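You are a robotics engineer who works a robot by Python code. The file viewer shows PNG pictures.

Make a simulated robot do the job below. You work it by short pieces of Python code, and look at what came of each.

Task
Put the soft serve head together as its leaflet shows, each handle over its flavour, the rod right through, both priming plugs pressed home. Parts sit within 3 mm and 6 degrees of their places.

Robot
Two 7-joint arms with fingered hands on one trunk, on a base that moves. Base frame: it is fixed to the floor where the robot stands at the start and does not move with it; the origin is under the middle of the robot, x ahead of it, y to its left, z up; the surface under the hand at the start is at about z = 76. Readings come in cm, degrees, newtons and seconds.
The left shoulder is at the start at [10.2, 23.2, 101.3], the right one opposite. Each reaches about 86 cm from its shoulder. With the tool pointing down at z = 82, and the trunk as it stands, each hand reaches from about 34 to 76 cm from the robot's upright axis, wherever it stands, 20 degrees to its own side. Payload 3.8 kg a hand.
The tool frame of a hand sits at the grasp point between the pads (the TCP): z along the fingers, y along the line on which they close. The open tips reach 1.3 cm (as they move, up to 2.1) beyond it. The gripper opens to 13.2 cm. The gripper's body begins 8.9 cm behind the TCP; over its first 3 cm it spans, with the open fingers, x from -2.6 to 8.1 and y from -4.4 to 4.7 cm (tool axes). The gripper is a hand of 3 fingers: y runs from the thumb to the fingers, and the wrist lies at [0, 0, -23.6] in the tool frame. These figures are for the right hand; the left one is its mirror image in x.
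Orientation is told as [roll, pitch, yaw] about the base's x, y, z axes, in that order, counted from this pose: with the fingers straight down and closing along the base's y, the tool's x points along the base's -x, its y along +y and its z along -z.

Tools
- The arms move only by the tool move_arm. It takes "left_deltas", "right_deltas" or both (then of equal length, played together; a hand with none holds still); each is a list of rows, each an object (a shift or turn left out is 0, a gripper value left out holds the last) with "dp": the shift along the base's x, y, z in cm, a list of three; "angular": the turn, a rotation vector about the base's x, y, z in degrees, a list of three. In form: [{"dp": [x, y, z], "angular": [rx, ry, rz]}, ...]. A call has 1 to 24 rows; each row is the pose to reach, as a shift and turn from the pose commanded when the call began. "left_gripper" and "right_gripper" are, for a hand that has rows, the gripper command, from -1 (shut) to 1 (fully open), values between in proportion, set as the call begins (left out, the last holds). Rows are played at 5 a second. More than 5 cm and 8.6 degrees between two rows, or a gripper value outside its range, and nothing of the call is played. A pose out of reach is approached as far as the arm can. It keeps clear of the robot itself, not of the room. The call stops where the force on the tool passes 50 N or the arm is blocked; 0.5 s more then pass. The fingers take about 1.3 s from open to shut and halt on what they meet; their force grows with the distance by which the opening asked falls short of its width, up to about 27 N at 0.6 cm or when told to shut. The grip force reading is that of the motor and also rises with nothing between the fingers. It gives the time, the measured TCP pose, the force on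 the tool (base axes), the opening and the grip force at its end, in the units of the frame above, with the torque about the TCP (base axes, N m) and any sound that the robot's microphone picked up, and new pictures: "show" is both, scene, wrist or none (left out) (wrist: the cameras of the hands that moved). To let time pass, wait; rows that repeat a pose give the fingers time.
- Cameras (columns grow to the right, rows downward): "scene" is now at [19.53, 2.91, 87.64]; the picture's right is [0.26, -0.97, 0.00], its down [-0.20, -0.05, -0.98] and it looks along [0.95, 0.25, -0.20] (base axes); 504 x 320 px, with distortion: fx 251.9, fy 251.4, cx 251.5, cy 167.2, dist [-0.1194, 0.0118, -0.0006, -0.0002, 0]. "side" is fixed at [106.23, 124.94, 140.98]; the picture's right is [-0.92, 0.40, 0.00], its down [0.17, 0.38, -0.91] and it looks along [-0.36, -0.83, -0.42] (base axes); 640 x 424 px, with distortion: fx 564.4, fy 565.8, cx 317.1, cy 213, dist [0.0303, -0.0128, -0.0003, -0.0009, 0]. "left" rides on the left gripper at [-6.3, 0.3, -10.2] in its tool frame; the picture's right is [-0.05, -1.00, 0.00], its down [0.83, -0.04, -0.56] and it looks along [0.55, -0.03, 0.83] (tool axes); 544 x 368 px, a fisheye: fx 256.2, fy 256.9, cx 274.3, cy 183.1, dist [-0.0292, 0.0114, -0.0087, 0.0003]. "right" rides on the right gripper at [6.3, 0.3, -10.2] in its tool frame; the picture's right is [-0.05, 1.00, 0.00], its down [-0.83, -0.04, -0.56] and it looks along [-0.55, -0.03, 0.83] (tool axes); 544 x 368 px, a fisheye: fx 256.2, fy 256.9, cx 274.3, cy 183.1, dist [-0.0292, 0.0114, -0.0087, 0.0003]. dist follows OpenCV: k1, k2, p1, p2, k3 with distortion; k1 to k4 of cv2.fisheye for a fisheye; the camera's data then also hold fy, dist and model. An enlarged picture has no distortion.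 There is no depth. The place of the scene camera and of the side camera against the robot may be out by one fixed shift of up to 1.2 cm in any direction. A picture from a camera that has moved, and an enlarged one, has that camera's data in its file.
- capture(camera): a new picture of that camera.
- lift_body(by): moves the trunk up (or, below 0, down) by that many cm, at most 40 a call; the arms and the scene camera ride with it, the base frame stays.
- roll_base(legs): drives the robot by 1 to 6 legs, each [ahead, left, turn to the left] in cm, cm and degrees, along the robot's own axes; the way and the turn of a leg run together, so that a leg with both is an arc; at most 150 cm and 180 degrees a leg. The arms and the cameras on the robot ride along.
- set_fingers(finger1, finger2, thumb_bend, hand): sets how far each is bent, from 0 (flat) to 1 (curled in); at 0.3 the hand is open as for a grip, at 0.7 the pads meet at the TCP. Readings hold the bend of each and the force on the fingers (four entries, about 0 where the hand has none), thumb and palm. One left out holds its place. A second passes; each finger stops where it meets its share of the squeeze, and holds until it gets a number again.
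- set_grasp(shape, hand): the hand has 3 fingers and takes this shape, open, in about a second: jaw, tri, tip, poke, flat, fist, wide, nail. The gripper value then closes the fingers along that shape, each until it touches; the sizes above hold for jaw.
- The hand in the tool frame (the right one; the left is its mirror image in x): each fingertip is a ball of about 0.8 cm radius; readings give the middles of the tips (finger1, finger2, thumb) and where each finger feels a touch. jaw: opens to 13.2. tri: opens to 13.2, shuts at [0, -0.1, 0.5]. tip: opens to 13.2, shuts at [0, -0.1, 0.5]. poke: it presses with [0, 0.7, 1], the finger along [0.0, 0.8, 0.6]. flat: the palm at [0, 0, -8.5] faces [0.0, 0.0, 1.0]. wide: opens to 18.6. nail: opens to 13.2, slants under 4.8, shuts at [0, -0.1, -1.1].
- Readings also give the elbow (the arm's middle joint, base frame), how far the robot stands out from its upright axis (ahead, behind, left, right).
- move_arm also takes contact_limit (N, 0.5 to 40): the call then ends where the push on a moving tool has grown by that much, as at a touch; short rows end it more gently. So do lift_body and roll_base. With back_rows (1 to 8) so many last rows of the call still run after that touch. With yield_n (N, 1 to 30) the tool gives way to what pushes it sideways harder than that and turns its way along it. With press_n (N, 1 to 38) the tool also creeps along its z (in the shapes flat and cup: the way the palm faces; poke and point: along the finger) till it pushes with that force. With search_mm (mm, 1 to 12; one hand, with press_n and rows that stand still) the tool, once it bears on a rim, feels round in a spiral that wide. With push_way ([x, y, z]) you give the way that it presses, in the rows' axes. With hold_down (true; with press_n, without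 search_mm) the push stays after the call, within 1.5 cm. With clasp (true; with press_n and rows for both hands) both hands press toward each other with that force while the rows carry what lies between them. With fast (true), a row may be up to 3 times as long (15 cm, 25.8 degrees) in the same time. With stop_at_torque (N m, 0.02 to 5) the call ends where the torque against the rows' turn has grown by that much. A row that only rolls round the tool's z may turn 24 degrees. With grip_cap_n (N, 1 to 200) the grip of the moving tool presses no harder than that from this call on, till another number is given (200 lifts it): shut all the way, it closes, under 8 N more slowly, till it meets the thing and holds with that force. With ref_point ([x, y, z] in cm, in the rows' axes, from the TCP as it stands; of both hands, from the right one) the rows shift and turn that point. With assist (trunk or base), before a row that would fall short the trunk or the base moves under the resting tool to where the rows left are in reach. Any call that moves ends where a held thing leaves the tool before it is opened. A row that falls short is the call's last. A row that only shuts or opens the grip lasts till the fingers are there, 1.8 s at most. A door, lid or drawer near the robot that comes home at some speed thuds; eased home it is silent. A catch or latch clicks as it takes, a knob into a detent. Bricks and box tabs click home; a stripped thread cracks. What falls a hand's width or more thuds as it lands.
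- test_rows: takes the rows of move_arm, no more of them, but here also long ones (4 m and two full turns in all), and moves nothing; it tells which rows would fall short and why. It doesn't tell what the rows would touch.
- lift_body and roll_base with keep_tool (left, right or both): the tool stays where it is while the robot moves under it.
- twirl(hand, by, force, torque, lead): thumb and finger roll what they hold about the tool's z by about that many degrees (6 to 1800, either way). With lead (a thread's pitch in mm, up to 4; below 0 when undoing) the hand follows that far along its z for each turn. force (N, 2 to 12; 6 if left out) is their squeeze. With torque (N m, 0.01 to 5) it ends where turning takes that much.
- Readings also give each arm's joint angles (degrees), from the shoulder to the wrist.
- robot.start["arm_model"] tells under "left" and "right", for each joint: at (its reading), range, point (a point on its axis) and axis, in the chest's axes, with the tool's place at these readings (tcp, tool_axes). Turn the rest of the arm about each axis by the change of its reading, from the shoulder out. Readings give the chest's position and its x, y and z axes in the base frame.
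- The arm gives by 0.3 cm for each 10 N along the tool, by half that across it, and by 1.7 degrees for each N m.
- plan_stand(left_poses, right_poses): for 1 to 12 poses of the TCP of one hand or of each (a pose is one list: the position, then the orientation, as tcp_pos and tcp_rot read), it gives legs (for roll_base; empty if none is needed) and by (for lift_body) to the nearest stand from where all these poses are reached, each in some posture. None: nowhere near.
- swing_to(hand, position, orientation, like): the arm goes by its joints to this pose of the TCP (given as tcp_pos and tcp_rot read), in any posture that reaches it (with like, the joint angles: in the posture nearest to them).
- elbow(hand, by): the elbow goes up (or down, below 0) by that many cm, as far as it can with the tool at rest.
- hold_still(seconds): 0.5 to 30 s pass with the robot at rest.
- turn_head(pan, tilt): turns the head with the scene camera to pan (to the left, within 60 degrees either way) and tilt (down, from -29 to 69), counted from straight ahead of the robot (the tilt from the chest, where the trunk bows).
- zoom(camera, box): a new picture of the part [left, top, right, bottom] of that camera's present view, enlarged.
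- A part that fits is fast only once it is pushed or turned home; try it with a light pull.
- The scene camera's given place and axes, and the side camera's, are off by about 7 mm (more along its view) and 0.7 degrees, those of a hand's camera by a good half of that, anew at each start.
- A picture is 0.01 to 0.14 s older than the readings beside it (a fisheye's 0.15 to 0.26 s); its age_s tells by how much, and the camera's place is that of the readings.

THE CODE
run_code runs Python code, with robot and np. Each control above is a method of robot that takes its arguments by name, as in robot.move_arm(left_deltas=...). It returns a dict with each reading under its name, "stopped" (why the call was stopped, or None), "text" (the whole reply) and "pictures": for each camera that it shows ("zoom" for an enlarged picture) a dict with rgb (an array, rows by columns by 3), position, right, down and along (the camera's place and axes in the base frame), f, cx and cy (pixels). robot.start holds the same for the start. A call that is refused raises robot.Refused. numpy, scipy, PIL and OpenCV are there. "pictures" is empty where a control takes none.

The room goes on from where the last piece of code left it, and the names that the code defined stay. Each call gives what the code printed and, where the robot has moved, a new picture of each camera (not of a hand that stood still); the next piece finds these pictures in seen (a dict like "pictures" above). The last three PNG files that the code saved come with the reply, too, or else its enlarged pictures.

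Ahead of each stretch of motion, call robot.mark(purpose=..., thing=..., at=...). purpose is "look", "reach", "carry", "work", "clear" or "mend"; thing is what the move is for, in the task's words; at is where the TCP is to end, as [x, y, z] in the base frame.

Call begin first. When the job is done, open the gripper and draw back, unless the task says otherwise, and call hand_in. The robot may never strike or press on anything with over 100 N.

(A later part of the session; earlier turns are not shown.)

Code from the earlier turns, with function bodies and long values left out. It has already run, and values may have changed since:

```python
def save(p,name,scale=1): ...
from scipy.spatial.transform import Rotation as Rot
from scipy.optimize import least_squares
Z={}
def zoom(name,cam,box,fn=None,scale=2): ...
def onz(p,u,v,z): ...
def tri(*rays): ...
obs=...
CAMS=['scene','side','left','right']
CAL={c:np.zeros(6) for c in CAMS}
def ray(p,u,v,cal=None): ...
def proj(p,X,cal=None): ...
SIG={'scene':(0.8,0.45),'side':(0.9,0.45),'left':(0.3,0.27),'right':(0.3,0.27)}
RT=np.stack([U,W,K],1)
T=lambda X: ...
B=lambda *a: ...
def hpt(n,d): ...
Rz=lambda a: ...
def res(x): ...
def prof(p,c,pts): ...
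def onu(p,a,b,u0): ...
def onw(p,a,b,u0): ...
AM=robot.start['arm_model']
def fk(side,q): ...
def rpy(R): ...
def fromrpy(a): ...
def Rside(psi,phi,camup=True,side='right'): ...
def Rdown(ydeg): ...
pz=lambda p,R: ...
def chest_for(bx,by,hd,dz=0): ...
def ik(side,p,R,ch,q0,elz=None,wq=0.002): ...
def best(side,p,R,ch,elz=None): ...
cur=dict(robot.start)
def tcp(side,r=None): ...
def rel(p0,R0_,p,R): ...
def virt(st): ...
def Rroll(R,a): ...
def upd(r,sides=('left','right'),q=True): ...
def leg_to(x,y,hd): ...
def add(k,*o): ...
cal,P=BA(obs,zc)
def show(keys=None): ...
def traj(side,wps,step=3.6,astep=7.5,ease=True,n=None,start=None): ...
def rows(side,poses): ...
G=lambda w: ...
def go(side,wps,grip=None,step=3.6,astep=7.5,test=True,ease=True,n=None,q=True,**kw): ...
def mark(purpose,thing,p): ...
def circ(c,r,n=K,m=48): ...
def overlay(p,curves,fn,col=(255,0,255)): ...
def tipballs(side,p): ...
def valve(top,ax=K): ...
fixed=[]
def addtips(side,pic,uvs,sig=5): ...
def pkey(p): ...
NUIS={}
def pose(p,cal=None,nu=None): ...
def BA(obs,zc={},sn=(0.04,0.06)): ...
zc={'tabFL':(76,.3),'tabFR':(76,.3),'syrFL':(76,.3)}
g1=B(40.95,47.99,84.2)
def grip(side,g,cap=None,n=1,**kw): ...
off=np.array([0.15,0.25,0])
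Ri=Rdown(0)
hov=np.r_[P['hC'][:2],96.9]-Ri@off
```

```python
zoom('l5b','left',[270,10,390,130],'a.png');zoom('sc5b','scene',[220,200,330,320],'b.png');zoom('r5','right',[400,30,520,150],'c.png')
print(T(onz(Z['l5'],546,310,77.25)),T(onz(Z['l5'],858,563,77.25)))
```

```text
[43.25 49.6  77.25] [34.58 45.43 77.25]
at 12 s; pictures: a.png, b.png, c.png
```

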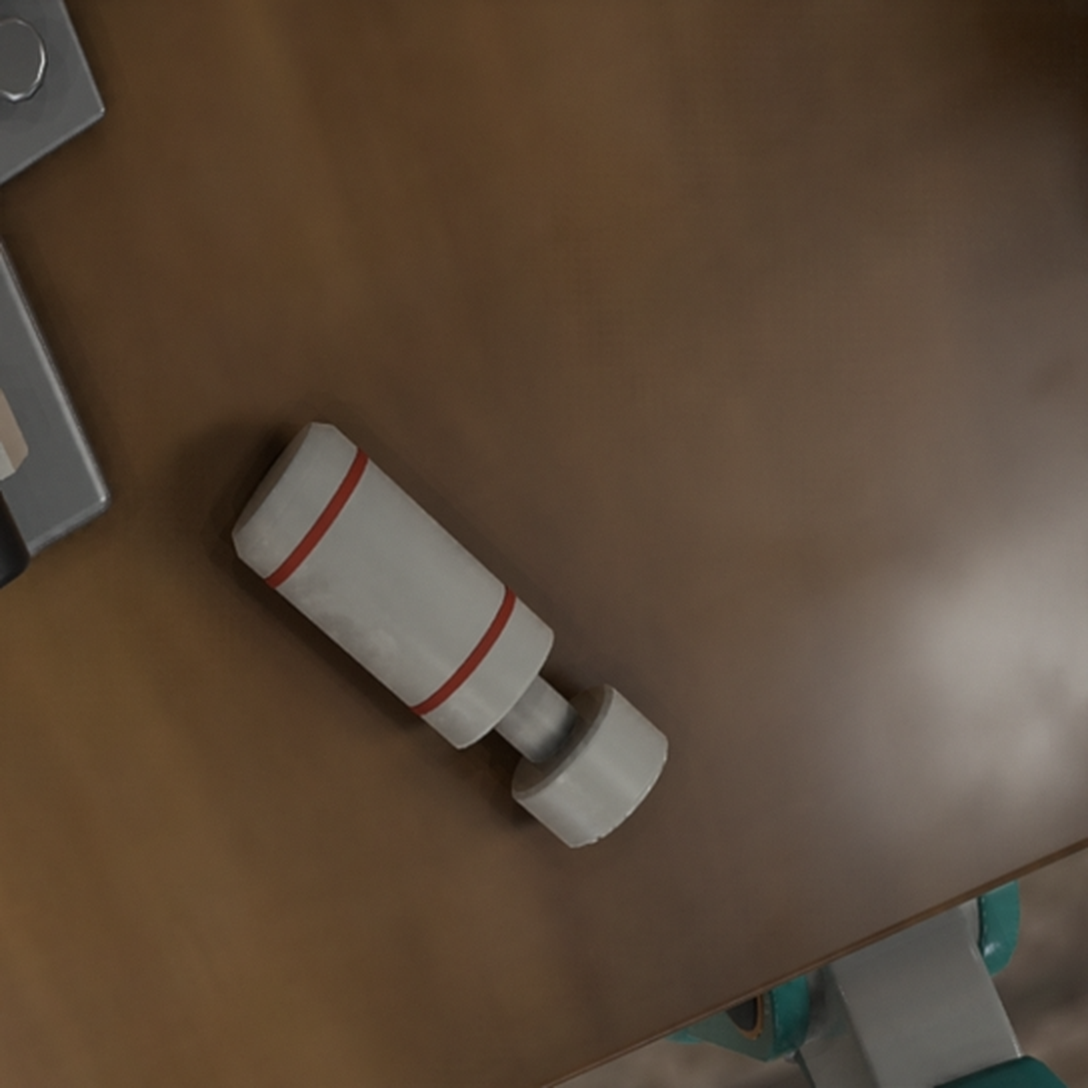

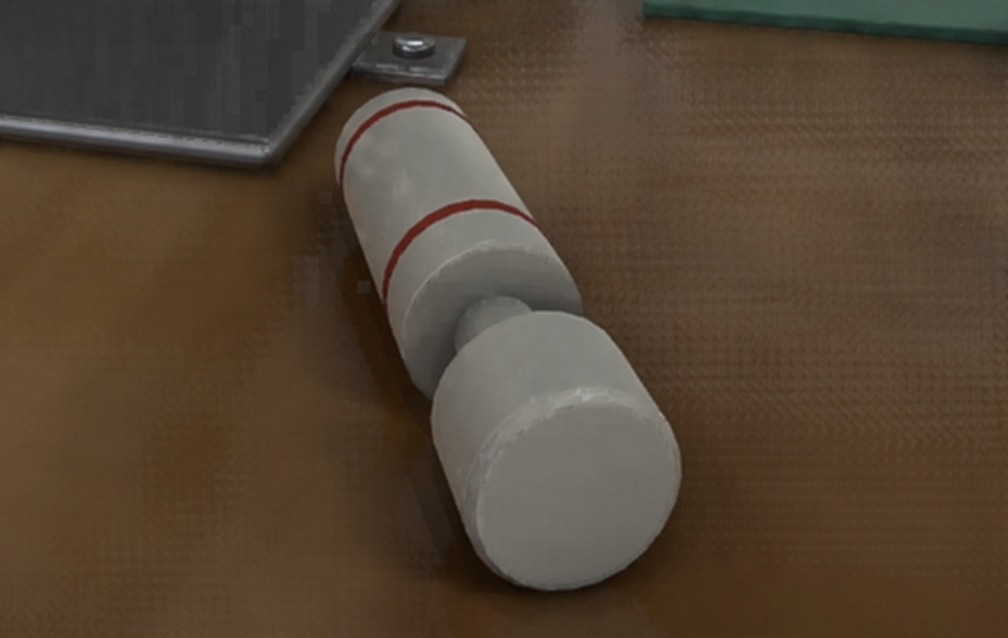

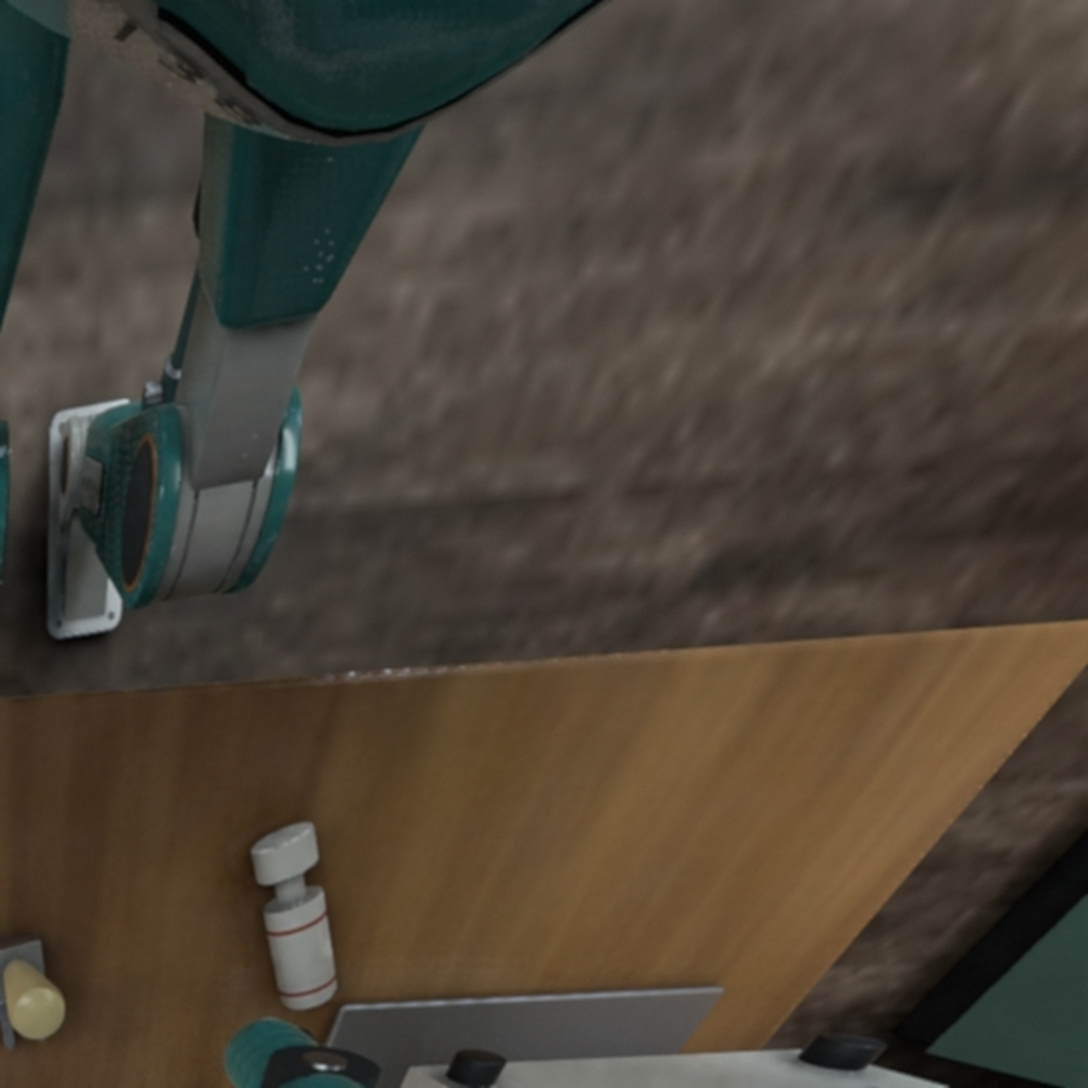

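```python
p=zoom('l5c','left',[270,10,390,130])
print(np.abs(p['rgb'].astype(int)-Z['l5b']['rgb']).max(axis=2).mean(),(np.abs(p['rgb'].astype(int)-Z['l5b']['rgb']).max(axis=2)>40).sum())
vb=onz(p,275,480,77.25);vt_=onz(p,621,790,77.25);print(T(vb),T(vt_),np.linalg.norm(vb-vt_))
vt_,e=tri(ray(p,621,790),ray(Z['sc5b'],578,493));print(T(vt_),e)
ax=(vt_-vb);ax[2]=0;ax/=np.linalg.norm(ax);print(T(ax),np.degrees(np.arctan2(T(ax)[1],T(ax)[0])))
overlay(p,valve(vt_,ax),'a.png');overlay(Z['sc5b'],valve(vt_,ax),'b.png')
```

```text
1.6764942419982698 0
[45.58 45.77 77.25] [38.11 42.11 77.25] 8.319305630266754
[38.11 42.14 77.28] [0.03, 0.03]
[-0.9  -0.44  0.  ] -154.08646574815543
at 12 s; pictures: a.png, b.png
```

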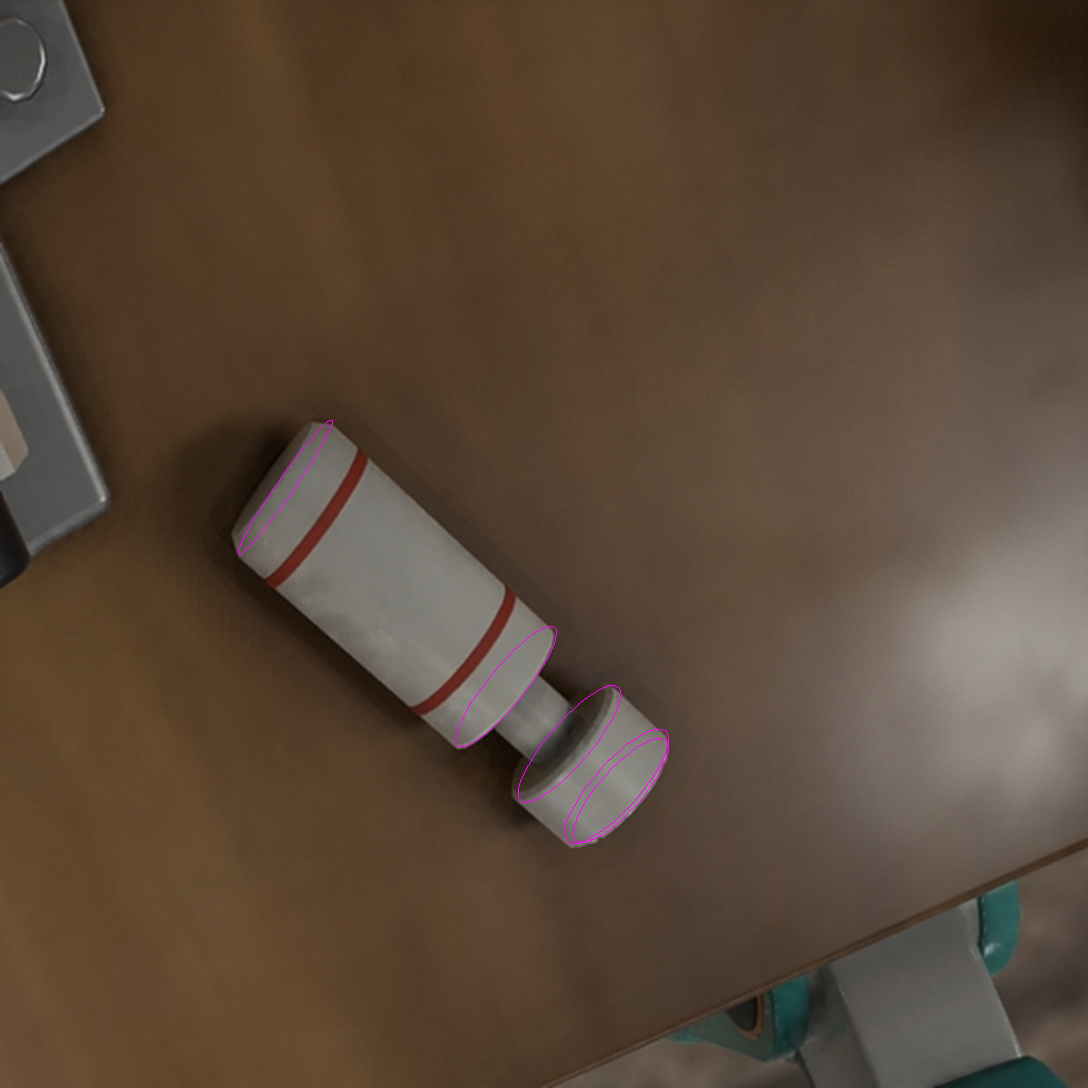

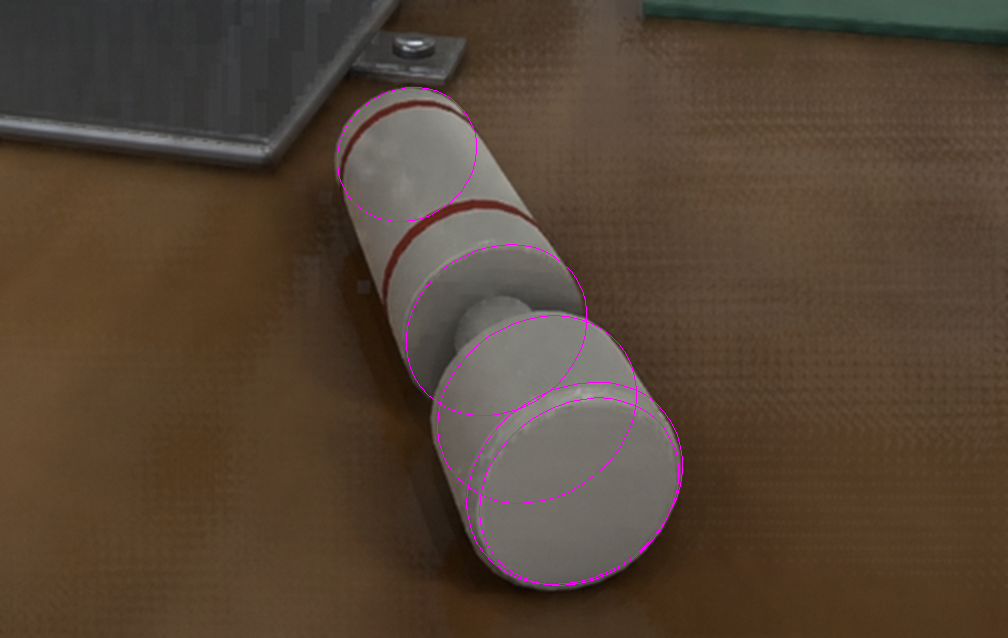

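```python
VL=dict(top=vt_.copy(),ax=ax.copy())
add('lugTRF',('l5',426,78));add('lug1TLF',('l5',208,213));add('plateFR',('l5',525,122),('l5b',108,499),('sc5b',267,155));add('screwH',('sc5b',413,42))
add('vl_top',('l5b',621,790),('sc5b',578,493))
mark('mend','left hand out of the way of the fallen valve',B(47,74,100))
r=upd(robot.set_grasp(shape='tip',hand='left'),('left',));print(r['text'])
```

```text
t 13.2 stopped None
left T [42.47 51.22 98.02] rot [0.0, -0.3, -46.3] F [-0.15 -0.56 -0.1 ] tq [-0.    0.01  0.03] w 13.16 gf 0.1 
   q [141.8, 71.9, -65.7, 124.3, -54.3, 100.0, -30.7] elbow [ 39.93  80.14 114.78]
t: 13.2
left_tcp_pos: [54.81, 37.72, 98.02]
left_tcp_rot: [0.0, -0.3, -46.3]
left_wrist_force: [-0.3, -0.5, -0.1]
left_torque: [0.0, 0.01, 0.03]
left_grip_width: 13.16
left_gripper_force: 0.1
left_shape: tip
left_bend: [0.32, 0.34, 0.32]
left_finger forces: [0.0, 0.0, 0.1, 0.0, 0.1, 0.0]
left_fingertips: [[-1.17, 7.06, 0.7], [1.22, 6.58, 0.85], [0.0, -7.04, 0.58]]
left_joint angles: [141.8, 71.9, -65.7, 124.3, -54.3, 100.0, -30.7]
left_elbow: [60.24, 66.24, 114.78]
right_tcp_pos: [47.18, 13.51, 95.8]
right_tcp_rot: [0.1, 0.1, -16.1]
right_wrist_force: [-0.4, 0.7, -0.6]
right_torque: [0.03, 0.0, -0.01]
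right_grip_width: 13.23
right_gripper_force: 0.1
right_shape: jaw
right_bend: [0.3, 0.3, 0.3]
right_finger forces: [0.0, 0.1, 0.0, 0.1, 0.0, 0.0]
right_fingertips: [[1.22, 7.34, 0.53], [-1.24, 7.33, 0.42], [-0.02, -7.55, 0.33]]
right_joint angles: [121.4, 62.6, -42.3, 127.2, 120.3, -111.7, 10.7]
right_elbow: [41.76, -12.93, 107.09]
trunk travel left (down, up): [-30.1, 18.1]
robot x, y, heading: [17.1, 35.54, -16.1]
stands out: [44.5, 29.0, 48.5, 47.1]
chest position: [22.3, 33.89, 100.05]
chest axes: [[0.8097, -0.2326, -0.5388], [0.2761, 0.9611, 0.0], [0.5178, -0.1488, 0.8424]]
head pan, tilt: [14.9, 11.8]
at 13 s; pictures: scene, left, side
```

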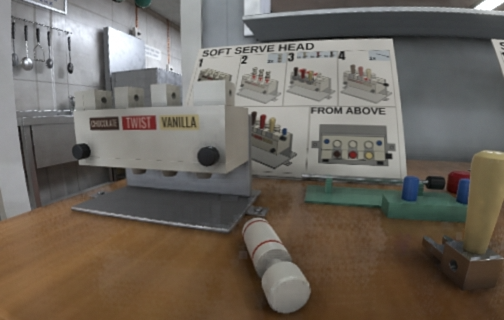

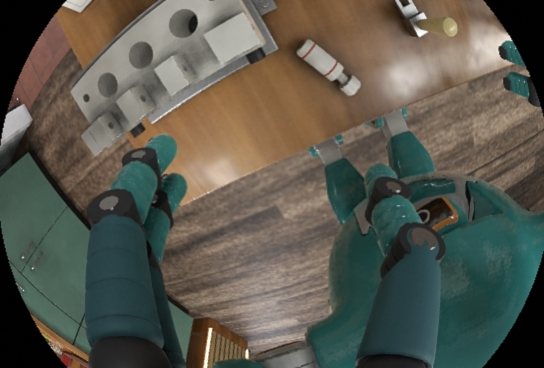

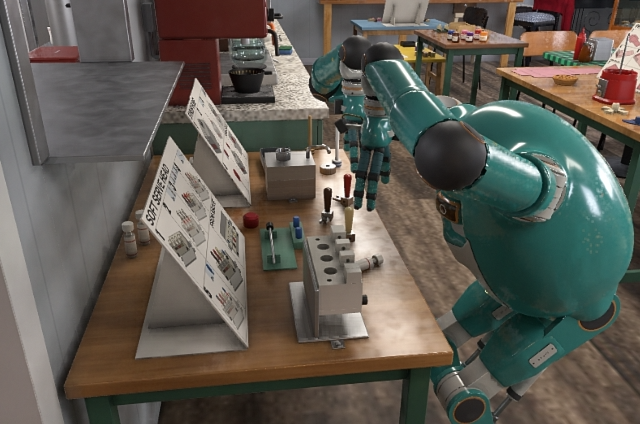

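```python
def fkJ(side,q):
    m=AM[side];R=np.eye(3);t=np.zeros(3);pts=[];axs=[]
    for i in range(7):
        p=np.array(m['point'][i]);a=np.array(m['axis'][i]);a=a/np.linalg.norm(a)
        pts.append(R@p+t);axs.append(R@a)
        Ri=Rot.from_rotvec(a*np.radians(q[i]-m['at'][i])).as_matrix();t=t+R@(p-Ri@p);R=R@Ri
    e=R@np.array(m['tcp'])+t;U_,_,Vt=np.linalg.svd(R@np.array(m['tool_axes']).T)
    return e,U_@Vt,np.array(pts),np.array([np.r_[np.cross(a,e-p),20*a] for a,p in zip(axs,pts)]).T
def chest(): return np.array(cur['chest position']),np.array(cur['chest axes']).T
def simik(side,q,poses,ch=None):
    C,CA=ch or chest();q=np.array(q,float);rg=np.array(AM[side]['range']);out=[]
    for p,R in poses:
        pc=CA.T@(p-C);Rc=CA.T@R
        for it in range(25):
            e,Re,pts,J=fkJ(side,q);err=np.r_[pc-e,20*Rot.from_matrix(Rc@Re.T).as_rotvec()]
            if np.linalg.norm(err)<0.02: break
            st=err*min(1,1.0/np.linalg.norm(err));free=np.ones(7,bool)
            for k in range(3):
                Jf=J*free;dq=np.degrees(Jf.T@np.linalg.solve(Jf@Jf.T+0.3*np.eye(6),st));bad=((q+dq<rg[:,0])|(q+dq>rg[:,1]))&free
                if not bad.any(): break
                free&=~bad
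            q=np.clip(q+dq,rg[:,0],rg[:,1])
        out.append((q.copy(),np.linalg.norm(err),T(C+CA@pts[3]),T(C+CA@pts[5])))
    return out
st=(B(57.18,58.92,104.03),Rdown(90))
o=simik('left',[139.1,70.4,-66.6,89.6,-67.2,115.2,-32.7],traj('left',[(B(44,50.3,96),Rdown(90)),(B(40.6,47.8,88.1),Rdown(90))],start=st));print(o[-1])
print(simik('left',[137.5,65.7,-76.1,134.9,-66.1,85.8,9.2],[(B(41.1,47.9,84.2),Rdown(90))])[-1])
def simpath(side,wps,q=None,start=None,every=3):
    ps=traj(side,wps,start=start);o=simik(side,cur[side+'_joint angles'] if q is None else q,ps)
    for i in list(range(0,len(o)-1,every))+[len(o)-1]: print(i,T(ps[i][0]).round(0),o[i][0].round(0),round(o[i][1],2),'el',o[i][2].round(0),'wr',o[i][3].round(0))
    return o[-1][0],ps[-1]
neck=VL['top']-2.15*VL['ax'];Rp=Rdown(115.9);gp=np.r_[neck[:2],77.72]+0.3*Rp[:,1]
q,e=simpath('right',[(gp+[0,0,5],Rp),(gp,Rp)])
Rm=Rot.from_matrix
wp=[(gp+[0,0,7],Rp),(B(44,43,96),Rside(150,65)),(B(50,52,99),Rside(105,20)),(B(53,62.5,96),Rside(85,0))]
q,e=simpath('right',wp,q,e)
q,e=simpath('right',[(B(55,52,96),Rside(80,0)),(B(62,32,94),Rside(50,5)),(B(74,19,87),Rside(32,10)),(B(91.4,25.8,82.3),Rside(30,10))],q,e)
```

```text
(array([132.8 ,  64.27, -70.45, 134.46, -67.08,  89.36,  10.95]), np.float64(0.003969769131775653), array([ 43.58,  77.54, 110.91]), array([ 40.6 ,  47.79, 111.73]))
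(array([133.3 ,  64.4 , -79.49, 136.22, -72.96,  82.81,  10.38]), np.float64(0.015440412331525107), array([ 43.66,  77.55, 110.7 ]), array([ 41.09,  47.89, 107.83]))
0 [42. 28. 95.] [ 122.   59.  -44.  127.  119. -111.   11.] 0.01 el [ 45.   0. 107.] wr [ 42.  28. 119.]
3 [41. 37. 92.] [ 124.   43.  -52.  122.  110. -107.   11.] 0.0 el [ 48.   9. 106.] wr [ 41.  37. 116.]
6 [40. 43. 85.] [ 121.   31.  -60.  118.   97. -103.    2.] 0.0 el [ 49.  15. 101.] wr [ 40.  43. 108.]
9 [40. 43. 78.] [114.  29. -67. 120.  88. -99.  -2.] 0.0 el [49. 15. 97.] wr [ 40.  43. 101.]
0 [40. 43. 80.] [ 116.   30.  -65.  119.   90. -100.   -2.] 0.01 el [49. 15. 98.] wr [ 40.  43. 103.]
3 [40. 43. 88.] [ 122.   31.  -57.  113.  104. -104.    6.] 0.0 el [ 49.  15. 103.] wr [ 42.  43. 111.]
6 [42. 43. 93.] [ 124.   35.  -53.  105.  114. -104.   18.] 0.01 el [ 49.  14. 104.] wr [ 47.  41. 115.]
9 [44. 43. 96.] [ 124.   38.  -52.   98.  120. -102.   31.] 0.0 el [ 49.  12. 105.] wr [ 52.  39. 117.]
12 [45. 44. 97.] [118.  44. -47.  98. 124. -92.  39.] 0.01 el [ 48.   8. 102.] wr [ 55.  34. 116.]
15 [48. 47. 98.] [110.  46. -43. 100. 123. -76.  47.] 0.02 el [48.  6. 99.] wr [ 57.  31. 113.]
18 [50. 51. 99.] [103.  45. -43. 104. 118. -56.  57.] 0.0 el [47.  5. 95.] wr [ 56.  30. 108.]
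21 [52. 59. 97.] [ 98.  39. -51. 109.  93. -26.  74.] 0.01 el [47.  7. 91.] wr [ 53.  35. 100.]
23 [53. 63. 96.] [ 94.  31. -52. 106.  67. -20.  93.] 0.0 el [46. 11. 87.] wr [51. 39. 96.]
0 [53. 61. 96.] [ 92.  34. -51. 109.  66. -20.  93.] 0.02 el [46.  9. 87.] wr [51. 37. 96.]
3 [55. 51. 96.] [ 84.  49. -45. 120.  68. -19.  95.] 0.01 el [43. -0. 87.] wr [50. 27. 96.]
6 [58. 41. 95.] [ 70.  58. -29. 129.  55. -27. 109.] 0.01 el [37. -6. 85.] wr [48. 19. 96.]
9 [62. 31. 94.] [ 58.  63. -17. 131.  47. -31. 115.] 0.01 el [ 32. -10.  85.] wr [47. 13. 96.]
12 [68. 23. 91.] [ 51.  69. -14. 122.  50. -24. 113.] 0.0 el [ 29. -12.  87.] wr [50.  8. 94.]
15 [76. 19. 86.] [ 57.  63. -19. 107.  47. -24. 110.] 0.01 el [ 32. -10.  85.] wr [56.  7. 90.]
18 [85. 22. 84.] [ 75.  55. -35.  83.  55. -16.  99.] 0.01 el [39. -4. 86.] wr [65. 10. 88.]
21 [91. 26. 82.] [ 90.  47. -51.  62.  69.  -7.  89.] 0.0 el [44.  2. 89.] wr [71. 14. 86.]
at 13 s; pictures: none, as the robot has not moved
```

```python
zoom('sd_pump','side',[280,115,400,205],'a.png');zoom('r6','right',[0,80,150,260],'b.png')
print(robot.capture(camera='left')['text'])
```

```text
taken
at 13 s; pictures: a.png, b.png
```

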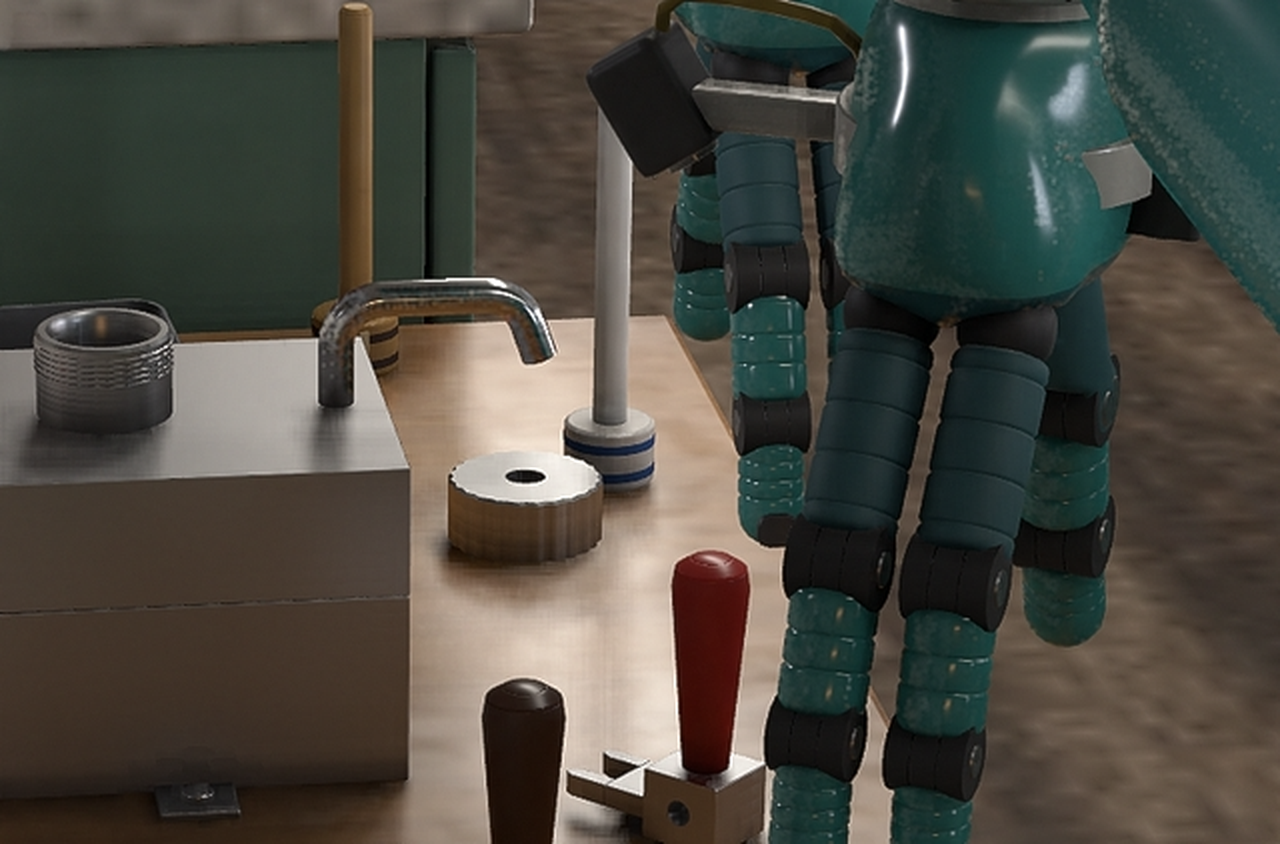

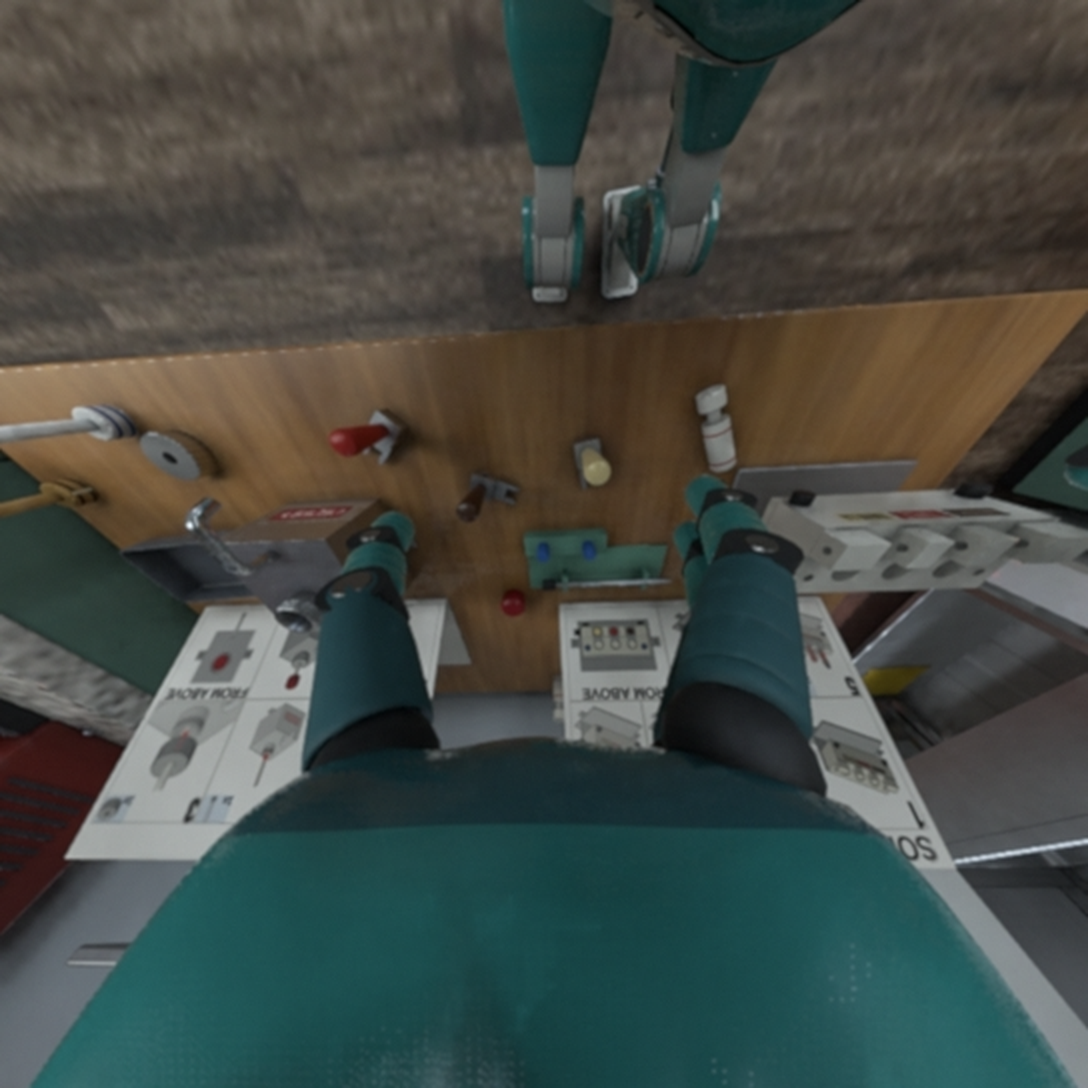

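```python
print('spout',T(tri(ray(Z['sd_pump'],505,290),ray(Z['r_table'],538,560))[0]),T(tri(ray(Z['sd_pump'],541,358),ray(Z['r6'],208,505))[0]))
print('neck',T(tri(ray(Z['sd_pump'],103,328),ray(Z['r_table'],516,635))[0]))
print('plunger',T(tri(ray(Z['sd_legs'],432,120),ray(Z['r_table'],368,399))[0]),T(tri(ray(Z['sd_pump'],355,8),ray(Z['r_table'],95,483))[0]))
b=T(tri(ray(Z['sd_legs'],432,120),ray(Z['r_table'],368,399))[0]);print(T(onw(Z['r_table'],253,416,b[1])))
def sdbox(X,lo,hi):
    d=np.maximum(np.array(lo)-X,X-np.array(hi));return np.linalg.norm(np.maximum(d,0),axis=1)+np.minimum(d.max(1),0)
def sdcap(X,a,b,r):
    a=np.array(a,float);b=np.array(b,float);t=np.clip((X-a)@(b-a)/((b-a)@(b-a)),0,1);return np.linalg.norm(X-a-np.outer(t,b-a),axis=1)-r
def sdleaf(X,a,b,w0,w1):
    a=np.array(a);d=np.array(b)-a;L=np.linalg.norm(d);d/=L;Y=X[:,[0,2]]-a
    return sdbox(np.stack([Y@d,X[:,1],Y@[-d[1],d[0]]],1),[0,w0,-.2],[L,w1,.2])
OB={'table':lambda X:sdbox(X,[32,-38,70],[97.3,74,76.1]),'wall':lambda X:97.5-X[:,0],'shelf':lambda X:sdbox(X,[83.3,-30,108.1],[100,58,110]),
'leaf1':lambda X:sdleaf(X,(67.8,76.4),(83.1,102.7),26.4,68.8),'leaf2':lambda X:sdleaf(X,(65.8,76.4),(80.7,102.7),-34,8),'prop':lambda X:sdbox(X,[80,34.8,76],[86.6,61,95]),
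'pump':lambda X:sdbox(X,[47.2,-9,76],[61.2,4.3,86.3]),'neck':lambda X:sdcap(X,(56.5,-2,86),(56.5,-2,87.5),2.4),'spout':lambda X:sdcap(X,(49,-2,89.3),(42.5,-2,89.3),.8),
'plung':lambda X:sdcap(X,(36.5,-19,76),(36.5,-19,94),.8),'plung2':lambda X:sdcap(X,(45,-31,76),(45,-31,94),.8),'cap':lambda X:sdcap(X,(66,19.3,76),(66,19.3,77),2.3),
'body':lambda X:sdbox(X,[47.8,49.1,76],[56.4,67.6,87.7]),
'lug1':lambda X:sdbox(X,[48.1,49.2,87],[50.8,52.35,89.85]),'lug2':lambda X:sdbox(X,[48.1,55.15,87],[50.8,56.95,89.85]),'lug3':lambda X:sdbox(X,[48.1,59.75,87],[50.8,61.5,89.85]),'lug4':lambda X:sdbox(X,[48.1,64.35,87],[50.8,67.5,89.85]),
'plugs':lambda X:sdbox(X,[53.5,22,76],[56.5,33.3,80.4])}
def standing(k,top,r=1.2):
    c=T(top);OB[k]=lambda X,c=c:sdcap(X,(c[0],c[1],c[2]-7),(c[0],c[1],c[2]-0.8),r)
for k in ['yel','brn','red','vA','vB']: standing(k,P[k])
def handpts(side,w):
    h=w/2+0.8;y1=1.2+h*0.82+0.35 if h<7 else h;y2=3.6+h*0.55;S_=[]
    for x,s in [(1.2,1),(-1.2,1),(0,-1)]:
        ch=np.array([[x,s*h,.5],[x,s*y1,-1.3],[x,s*y2,-4.2],[x,s*3.2,-8.5]])
        for i in range(3):
            for t in (0,.33,.67): S_.append(np.r_[ch[i]+t*(ch[i+1]-ch[i]),[.82,1.1,1.2][i] if t==0 else [.82,.9,1.1][i]])
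    for z in(-11,-13.5):
        for y in(-1.8,0,1.8): S_.append([0,y,z,2.9])
    for z in(-16,-19,-22,-23.6): S_.append([0,0,z,3.5])
    sx=1 if side=='right' else -1;S_+=[[sx*6.7,.3,-10.8,1.9],[sx*4.3,0,-11.5,1.5]]
    return np.array(S_,float)
def clear(side,p,R,el=None,w=3,skip=(),sh=None,held=None):
    H=handpts(side,w)
    if held is not None: H=np.r_[H,held]
    X=(p+H[:,:3]@R.T)@RT;r=H[:,3]
    if el is not None:
        wr=T(p-23.6*R[:,2]);t=np.linspace(0,1,9);X=np.r_[X,wr+np.outer(t,el-wr)];r=np.r_[r,3.5+2*t]
        if sh is not None: X=np.r_[X,el+np.outer(t,sh-el)];r=np.r_[r,np.full(9,5.5)]
    d={k:(f(X)-r).min() for k,f in OB.items() if k not in skip};k=sorted(d,key=d.get)[:2];return [(a,round(float(d[a]),1)) for a in k]
def shoulder(side,ch=None):
    C,CA=ch or chest();return T(C+CA@np.array(AM[side]['point'][1]))
def simpath(side,wps,q=None,start=None,every=3,w=3,skip=(),held=None,ch=None):
    ps=traj(side,wps,start=start);o=simik(side,cur[side+'_joint angles'] if q is None else q,ps,ch)
    cl=[clear(side,*ps[i],o[i][2],w,skip,shoulder(side,ch),held) for i in range(len(o))];im=int(np.argmin([c[0][1] for c in cl]))
    for i in sorted(set(list(range(0,len(o)-1,every))+[len(o)-1,im])): print(i,T(ps[i][0]).round(0),o[i][0].round(0),round(o[i][1],1),'el',o[i][2].round(0),cl[i])
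    return o[-1][0],ps[-1]
for nm,p,R,sk in [('insC',B(53,62.9,91.3),Rside(88,0),()),('insV',B(53,53.7,91.3),Rside(85,10),()),('A',B(91.2,25.7,82.3),Rside(30,10),('vA',)),('B',B(93.2,31.5,82.3),Rside(35,10),('vA','vB')),('entry',B(78,18,86),Rside(30,15),())]:
    for elz in (92,96,100,104):
        for q0 in ([110,45,-70,100,70,-20,100],[110,45,-80,100,110,20,90]):
            q,e,pts=ik('right',p,R,chest(),np.array(q0,float),elz)
            print(nm,elz,q.round(0),round(e,1),pts[1].round(0),clear('right',p,R,pts[1],3,sk,pts[0]))
```

```text
spout [43.71 -1.38 89.52] [42.65 -1.47 87.42]
neck [55.66 -1.62 88.55]
plunger [ 36.83 -20.6   77.04] [ 44.03 -33.16  89.41]
[ 36.97 -20.6   89.18]
insC 92 [104.  37. -74. 102.  52.   2. 115.] 0.0 [48. 10. 93.] [('lug1', -1.4), ('lug2', 0.4)]
insC 92 [105.  37. -74. 102.  62.   2. 104.] 0.0 [48. 10. 93.] [('lug1', -1.4), ('lug2', 0.4)]
insC 96 [111.  38. -82. 102.  85.   8.  86.] 0.0 [49. 10. 96.] [('lug1', -1.4), ('lug2', 0.4)]
insC 96 [111.  38. -82. 102.  86.   8.  86.] 0.0 [49. 10. 96.] [('lug1', -1.4), ('lug2', 0.4)]
insC 100 [119.  39. -92. 102.  92.  17.  85.] 0.0 [ 49.  11. 100.] [('lug1', -1.4), ('lug2', 0.4)]
insC 100 [119.  39. -92. 102.  92.  17.  85.] 0.0 [ 49.  11. 100.] [('lug1', -1.4), ('lug2', 0.4)]
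insC 104 [ 127.   38. -102.  102.   96.   25.   87.] 0.0 [ 49.  12. 104.] [('lug1', -1.4), ('lug2', 0.4)]
insC 104 [ 127.   38. -102.  102.   96.   26.   87.] 0.0 [ 49.  12. 104.] [('lug1', -1.4), ('lug2', 0.4)]
insV 92 [ 96.  50. -60. 116.  81. -18.  87.] 0.0 [45.  1. 92.] [('spout', -1.9), ('lug1', 0.6)]
insV 92 [ 96.  50. -60. 116.  81. -18.  87.] 0.0 [45.  1. 92.] [('spout', -1.9), ('lug1', 0.6)]
insV 96 [104.  54. -70. 116.  80. -10.  93.] 0.0 [46.  1. 96.] [('lug1', 0.6), ('lug2', 0.7)]
insV 96 [104.  54. -70. 116.  80. -10.  93.] 0.0 [46.  1. 96.] [('lug1', 0.6), ('lug2', 0.7)]
insV 100 [112.  55. -80. 116.  58.  -2. 118.] 0.0 [ 46.   1. 100.] [('lug1', 0.6), ('lug2', 0.7)]
insV 100 [112.  55. -80. 116.  63.  -3. 112.] 0.0 [ 46.   1. 100.] [('lug1', 0.6), ('lug2', 0.7)]
insV 104 [122.  56. -93. 117. 102.   7.  78.] 0.0 [ 46.   2. 104.] [('lug1', 0.6), ('lug2', 0.7)]
insV 104 [122.  56. -93. 117. 103.   7.  78.] 0.0 [ 46.   2. 104.] [('lug1', 0.6), ('lug2', 0.7)]
A 92 [ 94.  51. -62.  63.  39.  -3. 129.] 0.0 [45.  1. 91.] [('spout', -2.8), ('pump', -1.3)]
A 92 [ 98.  52. -71.  63. 134.   3.  40.] 0.0 [45.  1. 93.] [('spout', -1.7), ('pump', -0.3)]
A 96 [ 96.  52. -67.  63.  -1.  -2. 172.] 0.1 [45.  1. 92.] [('spout', -2.2), ('pump', -0.7)]
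A 96 [106.  54. -87.  63. 111.  10.  74.] 0.0 [46.  1. 96.] [('spout', 1.2), ('pump', 1.5)]
A 100 [ 97.  52. -67.  63.  -1.  -2. 172.] 0.2 [45.  1. 92.] [('spout', -2.1), ('pump', -0.6)]
A 100 [ 116.   52. -108.   63.  111.   19.   88.] 0.0 [ 47.   3. 100.] [('leaf2', 2.2), ('vB', 2.8)]
A 104 [ 97.  52. -68.  63.  -0.  -2. 172.] 0.3 [45.  1. 93.] [('spout', -1.9), ('pump', -0.5)]
A 104 [ 127.   47. -133.   63.  119.   30.  101.] 0.0 [ 48.   7. 104.] [('leaf2', 2.6), ('vB', 2.8)]
B 92 [ 99.  40. -61.  48. 142.  -8.  21.] 0.0 [47.  7. 91.] [('pump', -0.1), ('prop', 0.5)]
B 92 [ 99.  41. -63.  48. 148.  -7.  17.] 0.0 [47.  7. 91.] [('pump', 0.1), ('prop', 0.5)]
B 96 [101.  41. -67.  48. 164.  -6.   5.] 0.1 [47.  7. 92.] [('prop', 0.5), ('pump', 0.7)]
B 96 [101.  41. -67.  48. 164.  -6.   5.] 0.1 [47.  7. 92.] [('prop', 0.5), ('pump', 0.7)]
B 100 [ 120.   40. -120.   48.   95.   22.  116.] 0.0 [ 49.  10. 100.] [('prop', 0.5), ('wall', 1.6)]
B 100 [101.  42. -68.  48. 164.  -6.   5.] 0.2 [47.  7. 92.] [('prop', 0.5), ('pump', 0.9)]
B 104 [ 128.   33. -147.   48.  114.   33.  122.] 0.0 [ 49.  13. 102.] [('prop', 0.5), ('wall', 1.6)]
B 104 [102.  42. -69.  49. 164.  -6.   6.] 0.2 [47.  7. 92.] [('prop', 0.5), ('pump', 1.0)]
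entry 92 [ 71.  74. -38. 103.  42. -20. 127.] 0.0 [ 34. -11.  92.] [('spout', -2.5), ('neck', 1.1)]
entry 92 [100.  83. -81. 103. 164.  14.  20.] 0.3 [ 36. -11. 101.] [('leaf2', 1.1), ('spout', 1.5)]
entry 96 [ 81.  79. -53. 103.  27. -16. 148.] 0.0 [ 35. -12.  96.] [('spout', -0.6), ('leaf2', 1.1)]
entry 96 [102.  83. -83. 103. 164.  14.  20.] 0.2 [ 36. -11. 102.] [('leaf2', 1.1), ('spout', 1.7)]
entry 100 [ 91.  82. -68. 103.   8. -14. 172.] 0.0 [ 35. -11.  99.] [('spout', 0.6), ('leaf2', 1.1)]
entry 100 [103.  83. -84. 104. 164.  14.  21.] 0.1 [ 36. -11. 102.] [('leaf2', 1.1), ('spout', 1.8)]
entry 104 [ 92.  82. -68. 103.   9. -14. 172.] 0.1 [ 35. -11.  99.] [('spout', 0.7), ('leaf2', 1.1)]
entry 104 [113.  83. -98. 104. 151.  16.  38.] 0.0 [ 37. -10. 104.] [('leaf2', 1.1), ('pump', 2.7)]
at 13 s; pictures: none, as the robot has not moved
```

```python
import time
_pre={}
for s in('left','right'):
    m=AM[s];A=np.array(m['axis'],float);A/=np.linalg.norm(A,axis=1)[:,None]
    Kx=np.array([[[0,-a[2],a[1]],[a[2],0,-a[0]],[-a[1],a[0],0]] for a in A]);U_,_,Vt=np.linalg.svd(np.array(m['tool_axes']).T)
    _pre[s]=(A,np.array(m['point'],float),Kx,Kx@Kx,np.array(m['at']),np.array(m['tcp']),U_@Vt)
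I3=np.eye(3)
def fkJ(side,q):
    A,Pt,Kx,K2,at,tc,Rt=_pre[side];th=np.radians(q-at)
    Ri=I3+np.sin(th)[:,None,None]*Kx+(1-np.cos(th))[:,None,None]*K2;ti=Pt-np.einsum('nij,nj->ni',Ri,Pt)
    R=I3;t=np.zeros(3);pts=np.empty((7,3));ax=np.empty((7,3))
    for i in range(7):
        pts[i]=R@Pt[i]+t;ax[i]=R@A[i];t=t+R@ti[i];R=R@Ri[i]
    e=R@tc+t;d=e-pts
    J=np.array([ax[:,1]*d[:,2]-ax[:,2]*d[:,1],ax[:,2]*d[:,0]-ax[:,0]*d[:,2],ax[:,0]*d[:,1]-ax[:,1]*d[:,0],20*ax[:,0],20*ax[:,1],20*ax[:,2]])
    return e,R@Rt,pts,J
def simik(side,q,poses,ch=None):
    C,CA=ch or chest();U_,_,Vt=np.linalg.svd(CA);CA=U_@Vt;q=np.array(q,float);rg=np.array(AM[side]['range']);out=[]
    for p,R in poses:
        pc=CA.T@(p-C);Rc=CA.T@R
        for it in range(16):
            e,Re,pts,J=fkJ(side,q);D=Rc@Re.T;err=np.r_[pc-e,10*(D[2,1]-D[1,2]),10*(D[0,2]-D[2,0]),10*(D[1,0]-D[0,1])];ne=np.linalg.norm(err)
            if ne<0.05: break
            st=err*min(1,1.5/ne);free=np.ones(7,bool)
            for k in range(3):
                Jf=J*free;dq=np.degrees(Jf.T@np.linalg.solve(Jf@Jf.T+0.3*np.eye(6),st));bad=((q+dq<rg[:,0])|(q+dq>rg[:,1]))&free
                if not bad.any(): break
                free&=~bad
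            q=np.clip(q+dq,rg[:,0],rg[:,1])
        out.append((q.copy(),ne,T(C+CA@pts[3]),T(C+CA@pts[5])))
    return out
def chs(du=0,dw=0,dz=0):
    C,CA=chest();return C+B(du,dw,dz),CA
OB['prop']=lambda X:sdbox(X,[84,34.8,76],[86.6,61,100])
t0=time.time()
for dw in (0,8):
    ch=chs(0,dw);print('== dw',dw)
    p,R=B(53,62.9,95),Rside(88,5)
    q,e,pts=ik('right',p,R,ch,np.array([127,38,-102,102,96,25,87.]),106)
    wp=[(B(55,55,96),Rside(80,8)),(B(64,36,96),Rside(55,15)),(B(73,22,90),Rside(28,20)),(B(84,21.5,84.5),Rside(27,12)),(B(91.2,25.7,82.3),Rside(30,10))]
    simpath('right',wp,q,(p,R),2,4,('vA',),None,ch)
print(time.time()-t0)
```

```text
== dw 0
0 [53. 61. 95.] [131.  44. -97. 107. 107.  14.  82.] 0.0 el [ 48.  10. 107.] [('lug1', 3.7), ('lug3', 4.5)]
2 [55. 54. 96.] [ 139.   55. -106.  117.  119.   18.   74.] 0.0 el [ 45.   5. 112.] [('lug2', 5.4), ('lug1', 5.4)]
4 [58. 48. 96.] [ 145.   63. -115.  122.  127.   20.   69.] 0.0 el [ 42.   1. 114.] [('lug1', 6.1), ('body', 7.4)]
6 [61. 42. 96.] [ 150.   71. -122.  124.  132.   19.   66.] 0.0 el [ 39.  -3. 115.] [('body', 9.4), ('lug1', 10.1)]
8 [64. 36. 96.] [ 157.   76. -130.  124.  138.   17.   62.] 0.0 el [ 37.  -5. 116.] [('leaf1', 9.2), ('brn', 14.0)]
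10 [67. 29. 95.] [ 162.   79. -140.  123.  144.   20.   58.] 0.0 el [ 35.  -6. 117.] [('leaf1', 6.3), ('brn', 13.5)]
12 [70. 24. 92.] [ 162.   79. -146.  121.  150.   24.   55.] 0.0 el [ 35.  -6. 117.] [('leaf1', 5.1), ('leaf2', 8.8)]
14 [76. 22. 89.] [ 151.   73. -141.  112.  152.   30.   56.] 0.0 el [ 39.  -4. 115.] [('leaf1', 1.1), ('leaf2', 6.0)]
16 [82. 22. 85.] [ 136.   67. -131.   96.  140.   30.   67.] 0.0 el [ 42.  -3. 110.] [('leaf1', 1.6), ('leaf2', 3.2)]
18 [88. 23. 83.] [ 124.   58. -121.   76.  124.   26.   81.] 0.0 el [ 46.   1. 104.] [('leaf2', 1.8), ('pump', 3.4)]
20 [91. 26. 82.] [ 120.   51. -116.   63.  113.   23.   92.] 0.0 el [ 47.   4. 101.] [('leaf2', 2.3), ('vB', 2.6)]
== dw 8
0 [53. 61. 95.] [126.  58. -94. 116.  81.  12. 103.] 0.0 el [ 46.  10. 106.] [('lug1', 3.7), ('lug3', 4.5)]
2 [55. 54. 96.] [125.  70. -93. 123.  86.   7.  99.] 0.0 el [ 42.   4. 107.] [('lug2', 5.4), ('lug1', 5.4)]
4 [58. 48. 96.] [124.  81. -93. 126.  91.   4.  95.] 0.0 el [ 38.  -0. 108.] [('lug1', 6.1), ('body', 7.4)]
6 [61. 42. 96.] [ 130.   89. -100.  126.   81.    3.  107.] 0.0 el [ 34.  -3. 109.] [('body', 9.4), ('lug1', 10.1)]
8 [64. 36. 96.] [ 141.   94. -113.  123.   72.    3.  118.] 0.0 el [ 31.  -4. 111.] [('leaf1', 9.2), ('spout', 13.9)]
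10 [67. 29. 95.] [124.  99. -96. 121.  68.  -4. 122.] 0.0 el [ 29.  -6. 108.] [('leaf1', 6.3), ('spout', 11.5)]
12 [70. 24. 92.] [104. 100. -77. 118.  46.  -9. 143.] 0.0 el [ 28.  -6. 106.] [('leaf1', 5.1), ('leaf2', 8.8)]
14 [76. 22. 89.] [ 90.  91. -65. 109.  28. -14. 157.] 0.0 el [ 32.  -6. 102.] [('leaf1', 1.1), ('spout', 5.2)]
16 [82. 22. 85.] [ 85.  79. -60.  92.  20.  -8. 157.] 0.0 el [36. -3. 97.] [('spout', 0.6), ('leaf1', 1.6)]
17 [85. 22. 84.] [ 86.  73. -61.  82.  18.  -3. 156.] 0.0 el [38. -1. 95.] [('spout', -0.6), ('pump', 1.0)]
18 [88. 23. 83.] [ 91.  66. -65.  72.  18.   2. 156.] 0.0 el [40.  2. 94.] [('spout', 0.1), ('pump', 0.7)]
20 [91. 26. 82.] [ 95.  59. -69.  60.  18.   8. 156.] 0.0 el [43.  6. 93.] [('pump', 1.3), ('spout', 2.3)]
0.3153262138366699
at 13 s; pictures: none, as the robot has not moved
```

```python
def go2(wl,wr,gl=None,gr=None,**kw):
    n=max(len(traj('left',wl)),len(traj('right',wr)))
    a=dict(left_deltas=rows('left',traj('left',wl,n=n)),right_deltas=rows('right',traj('right',wr,n=n)))
    t=robot.test_rows(**a)
    if 'every row is in reach' not in t['text']: print(t['text']);raise Exception('short')
    if gl is not None: a['left_gripper']=gl
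    if gr is not None: a['right_gripper']=gr
    r=upd(robot.move_arm(**a,**kw));print([l for l in r['text'].split('\n') if not l.startswith(('left_','right_','t:','trunk travel','robot x','stands out','chest ','head pan'))]);return r
neck=VL['top']-2.15*VL['ax'];Rp=Rdown(115.9);gp=np.r_[neck[:2],77.72]+0.25*Rp[:,1];print(T(gp))
mark('mend','fallen valve',gp)
r=go2([(B(43,72,99),Rdown(60))],[(B(40.8,35,92),Rdown(103)),(gp+[0,0,4.5],Rp)],G(3.2),G(4.8))
print(cur['left_fingertips'],cur['left_bend'],cur['right_fingertips'],cur['right_bend'])
p=zoom('r7','right',[170,60,380,270]);overlay(p,tipballs('right',p)+valve(VL['top'],VL['ax']),'a.png')
p=zoom('sc7','scene',[130,90,400,320]);overlay(p,tipballs('right',p)+valve(VL['top'],VL['ax']),'b.png')
```

```text
[39.94 43.31 77.72]
t 15.3 stopped None
left T [43.05 72.03 99.07] rot [0.0, 0.0, -45.8] F [ 0.42 -0.4   0.6 ] tq [0.   0.   0.01] w 3.28 gf 1.8 
   q [129.8, 108.0, -60.5, 122.0, -57.0, 110.5, -68.3] elbow [ 24.    91.92 110.99]
right T [39.94 43.16 82.21] rot [-0.3, 0.1, 10.2] F [0.67 0.19 0.1 ] tq [-0.04 -0.01  0.  ] w 4.37 gf 0.1 
   q [124.1, 32.6, -69.6, 119.0, 96.9, -93.9, -2.2] elbow [ 48.71  15.06 103.54]
["left joints allow a turn about the tool's z of: [100.0, -240.0]", "right joints allow a turn about the tool's z of: [190.0, -170.0]"]
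[[-1.24, 2.25, 0.52], [1.18, 2.24, 0.49], [0.05, -2.69, 0.38]] [0.62, 0.62, 0.59] [[1.17, 2.88, 0.52], [-1.16, 2.95, 0.52], [-0.06, -3.11, 0.38]] [0.58, 0.58, 0.56]
at 15 s; pictures: scene, right, left, side, a.png, b.png
```

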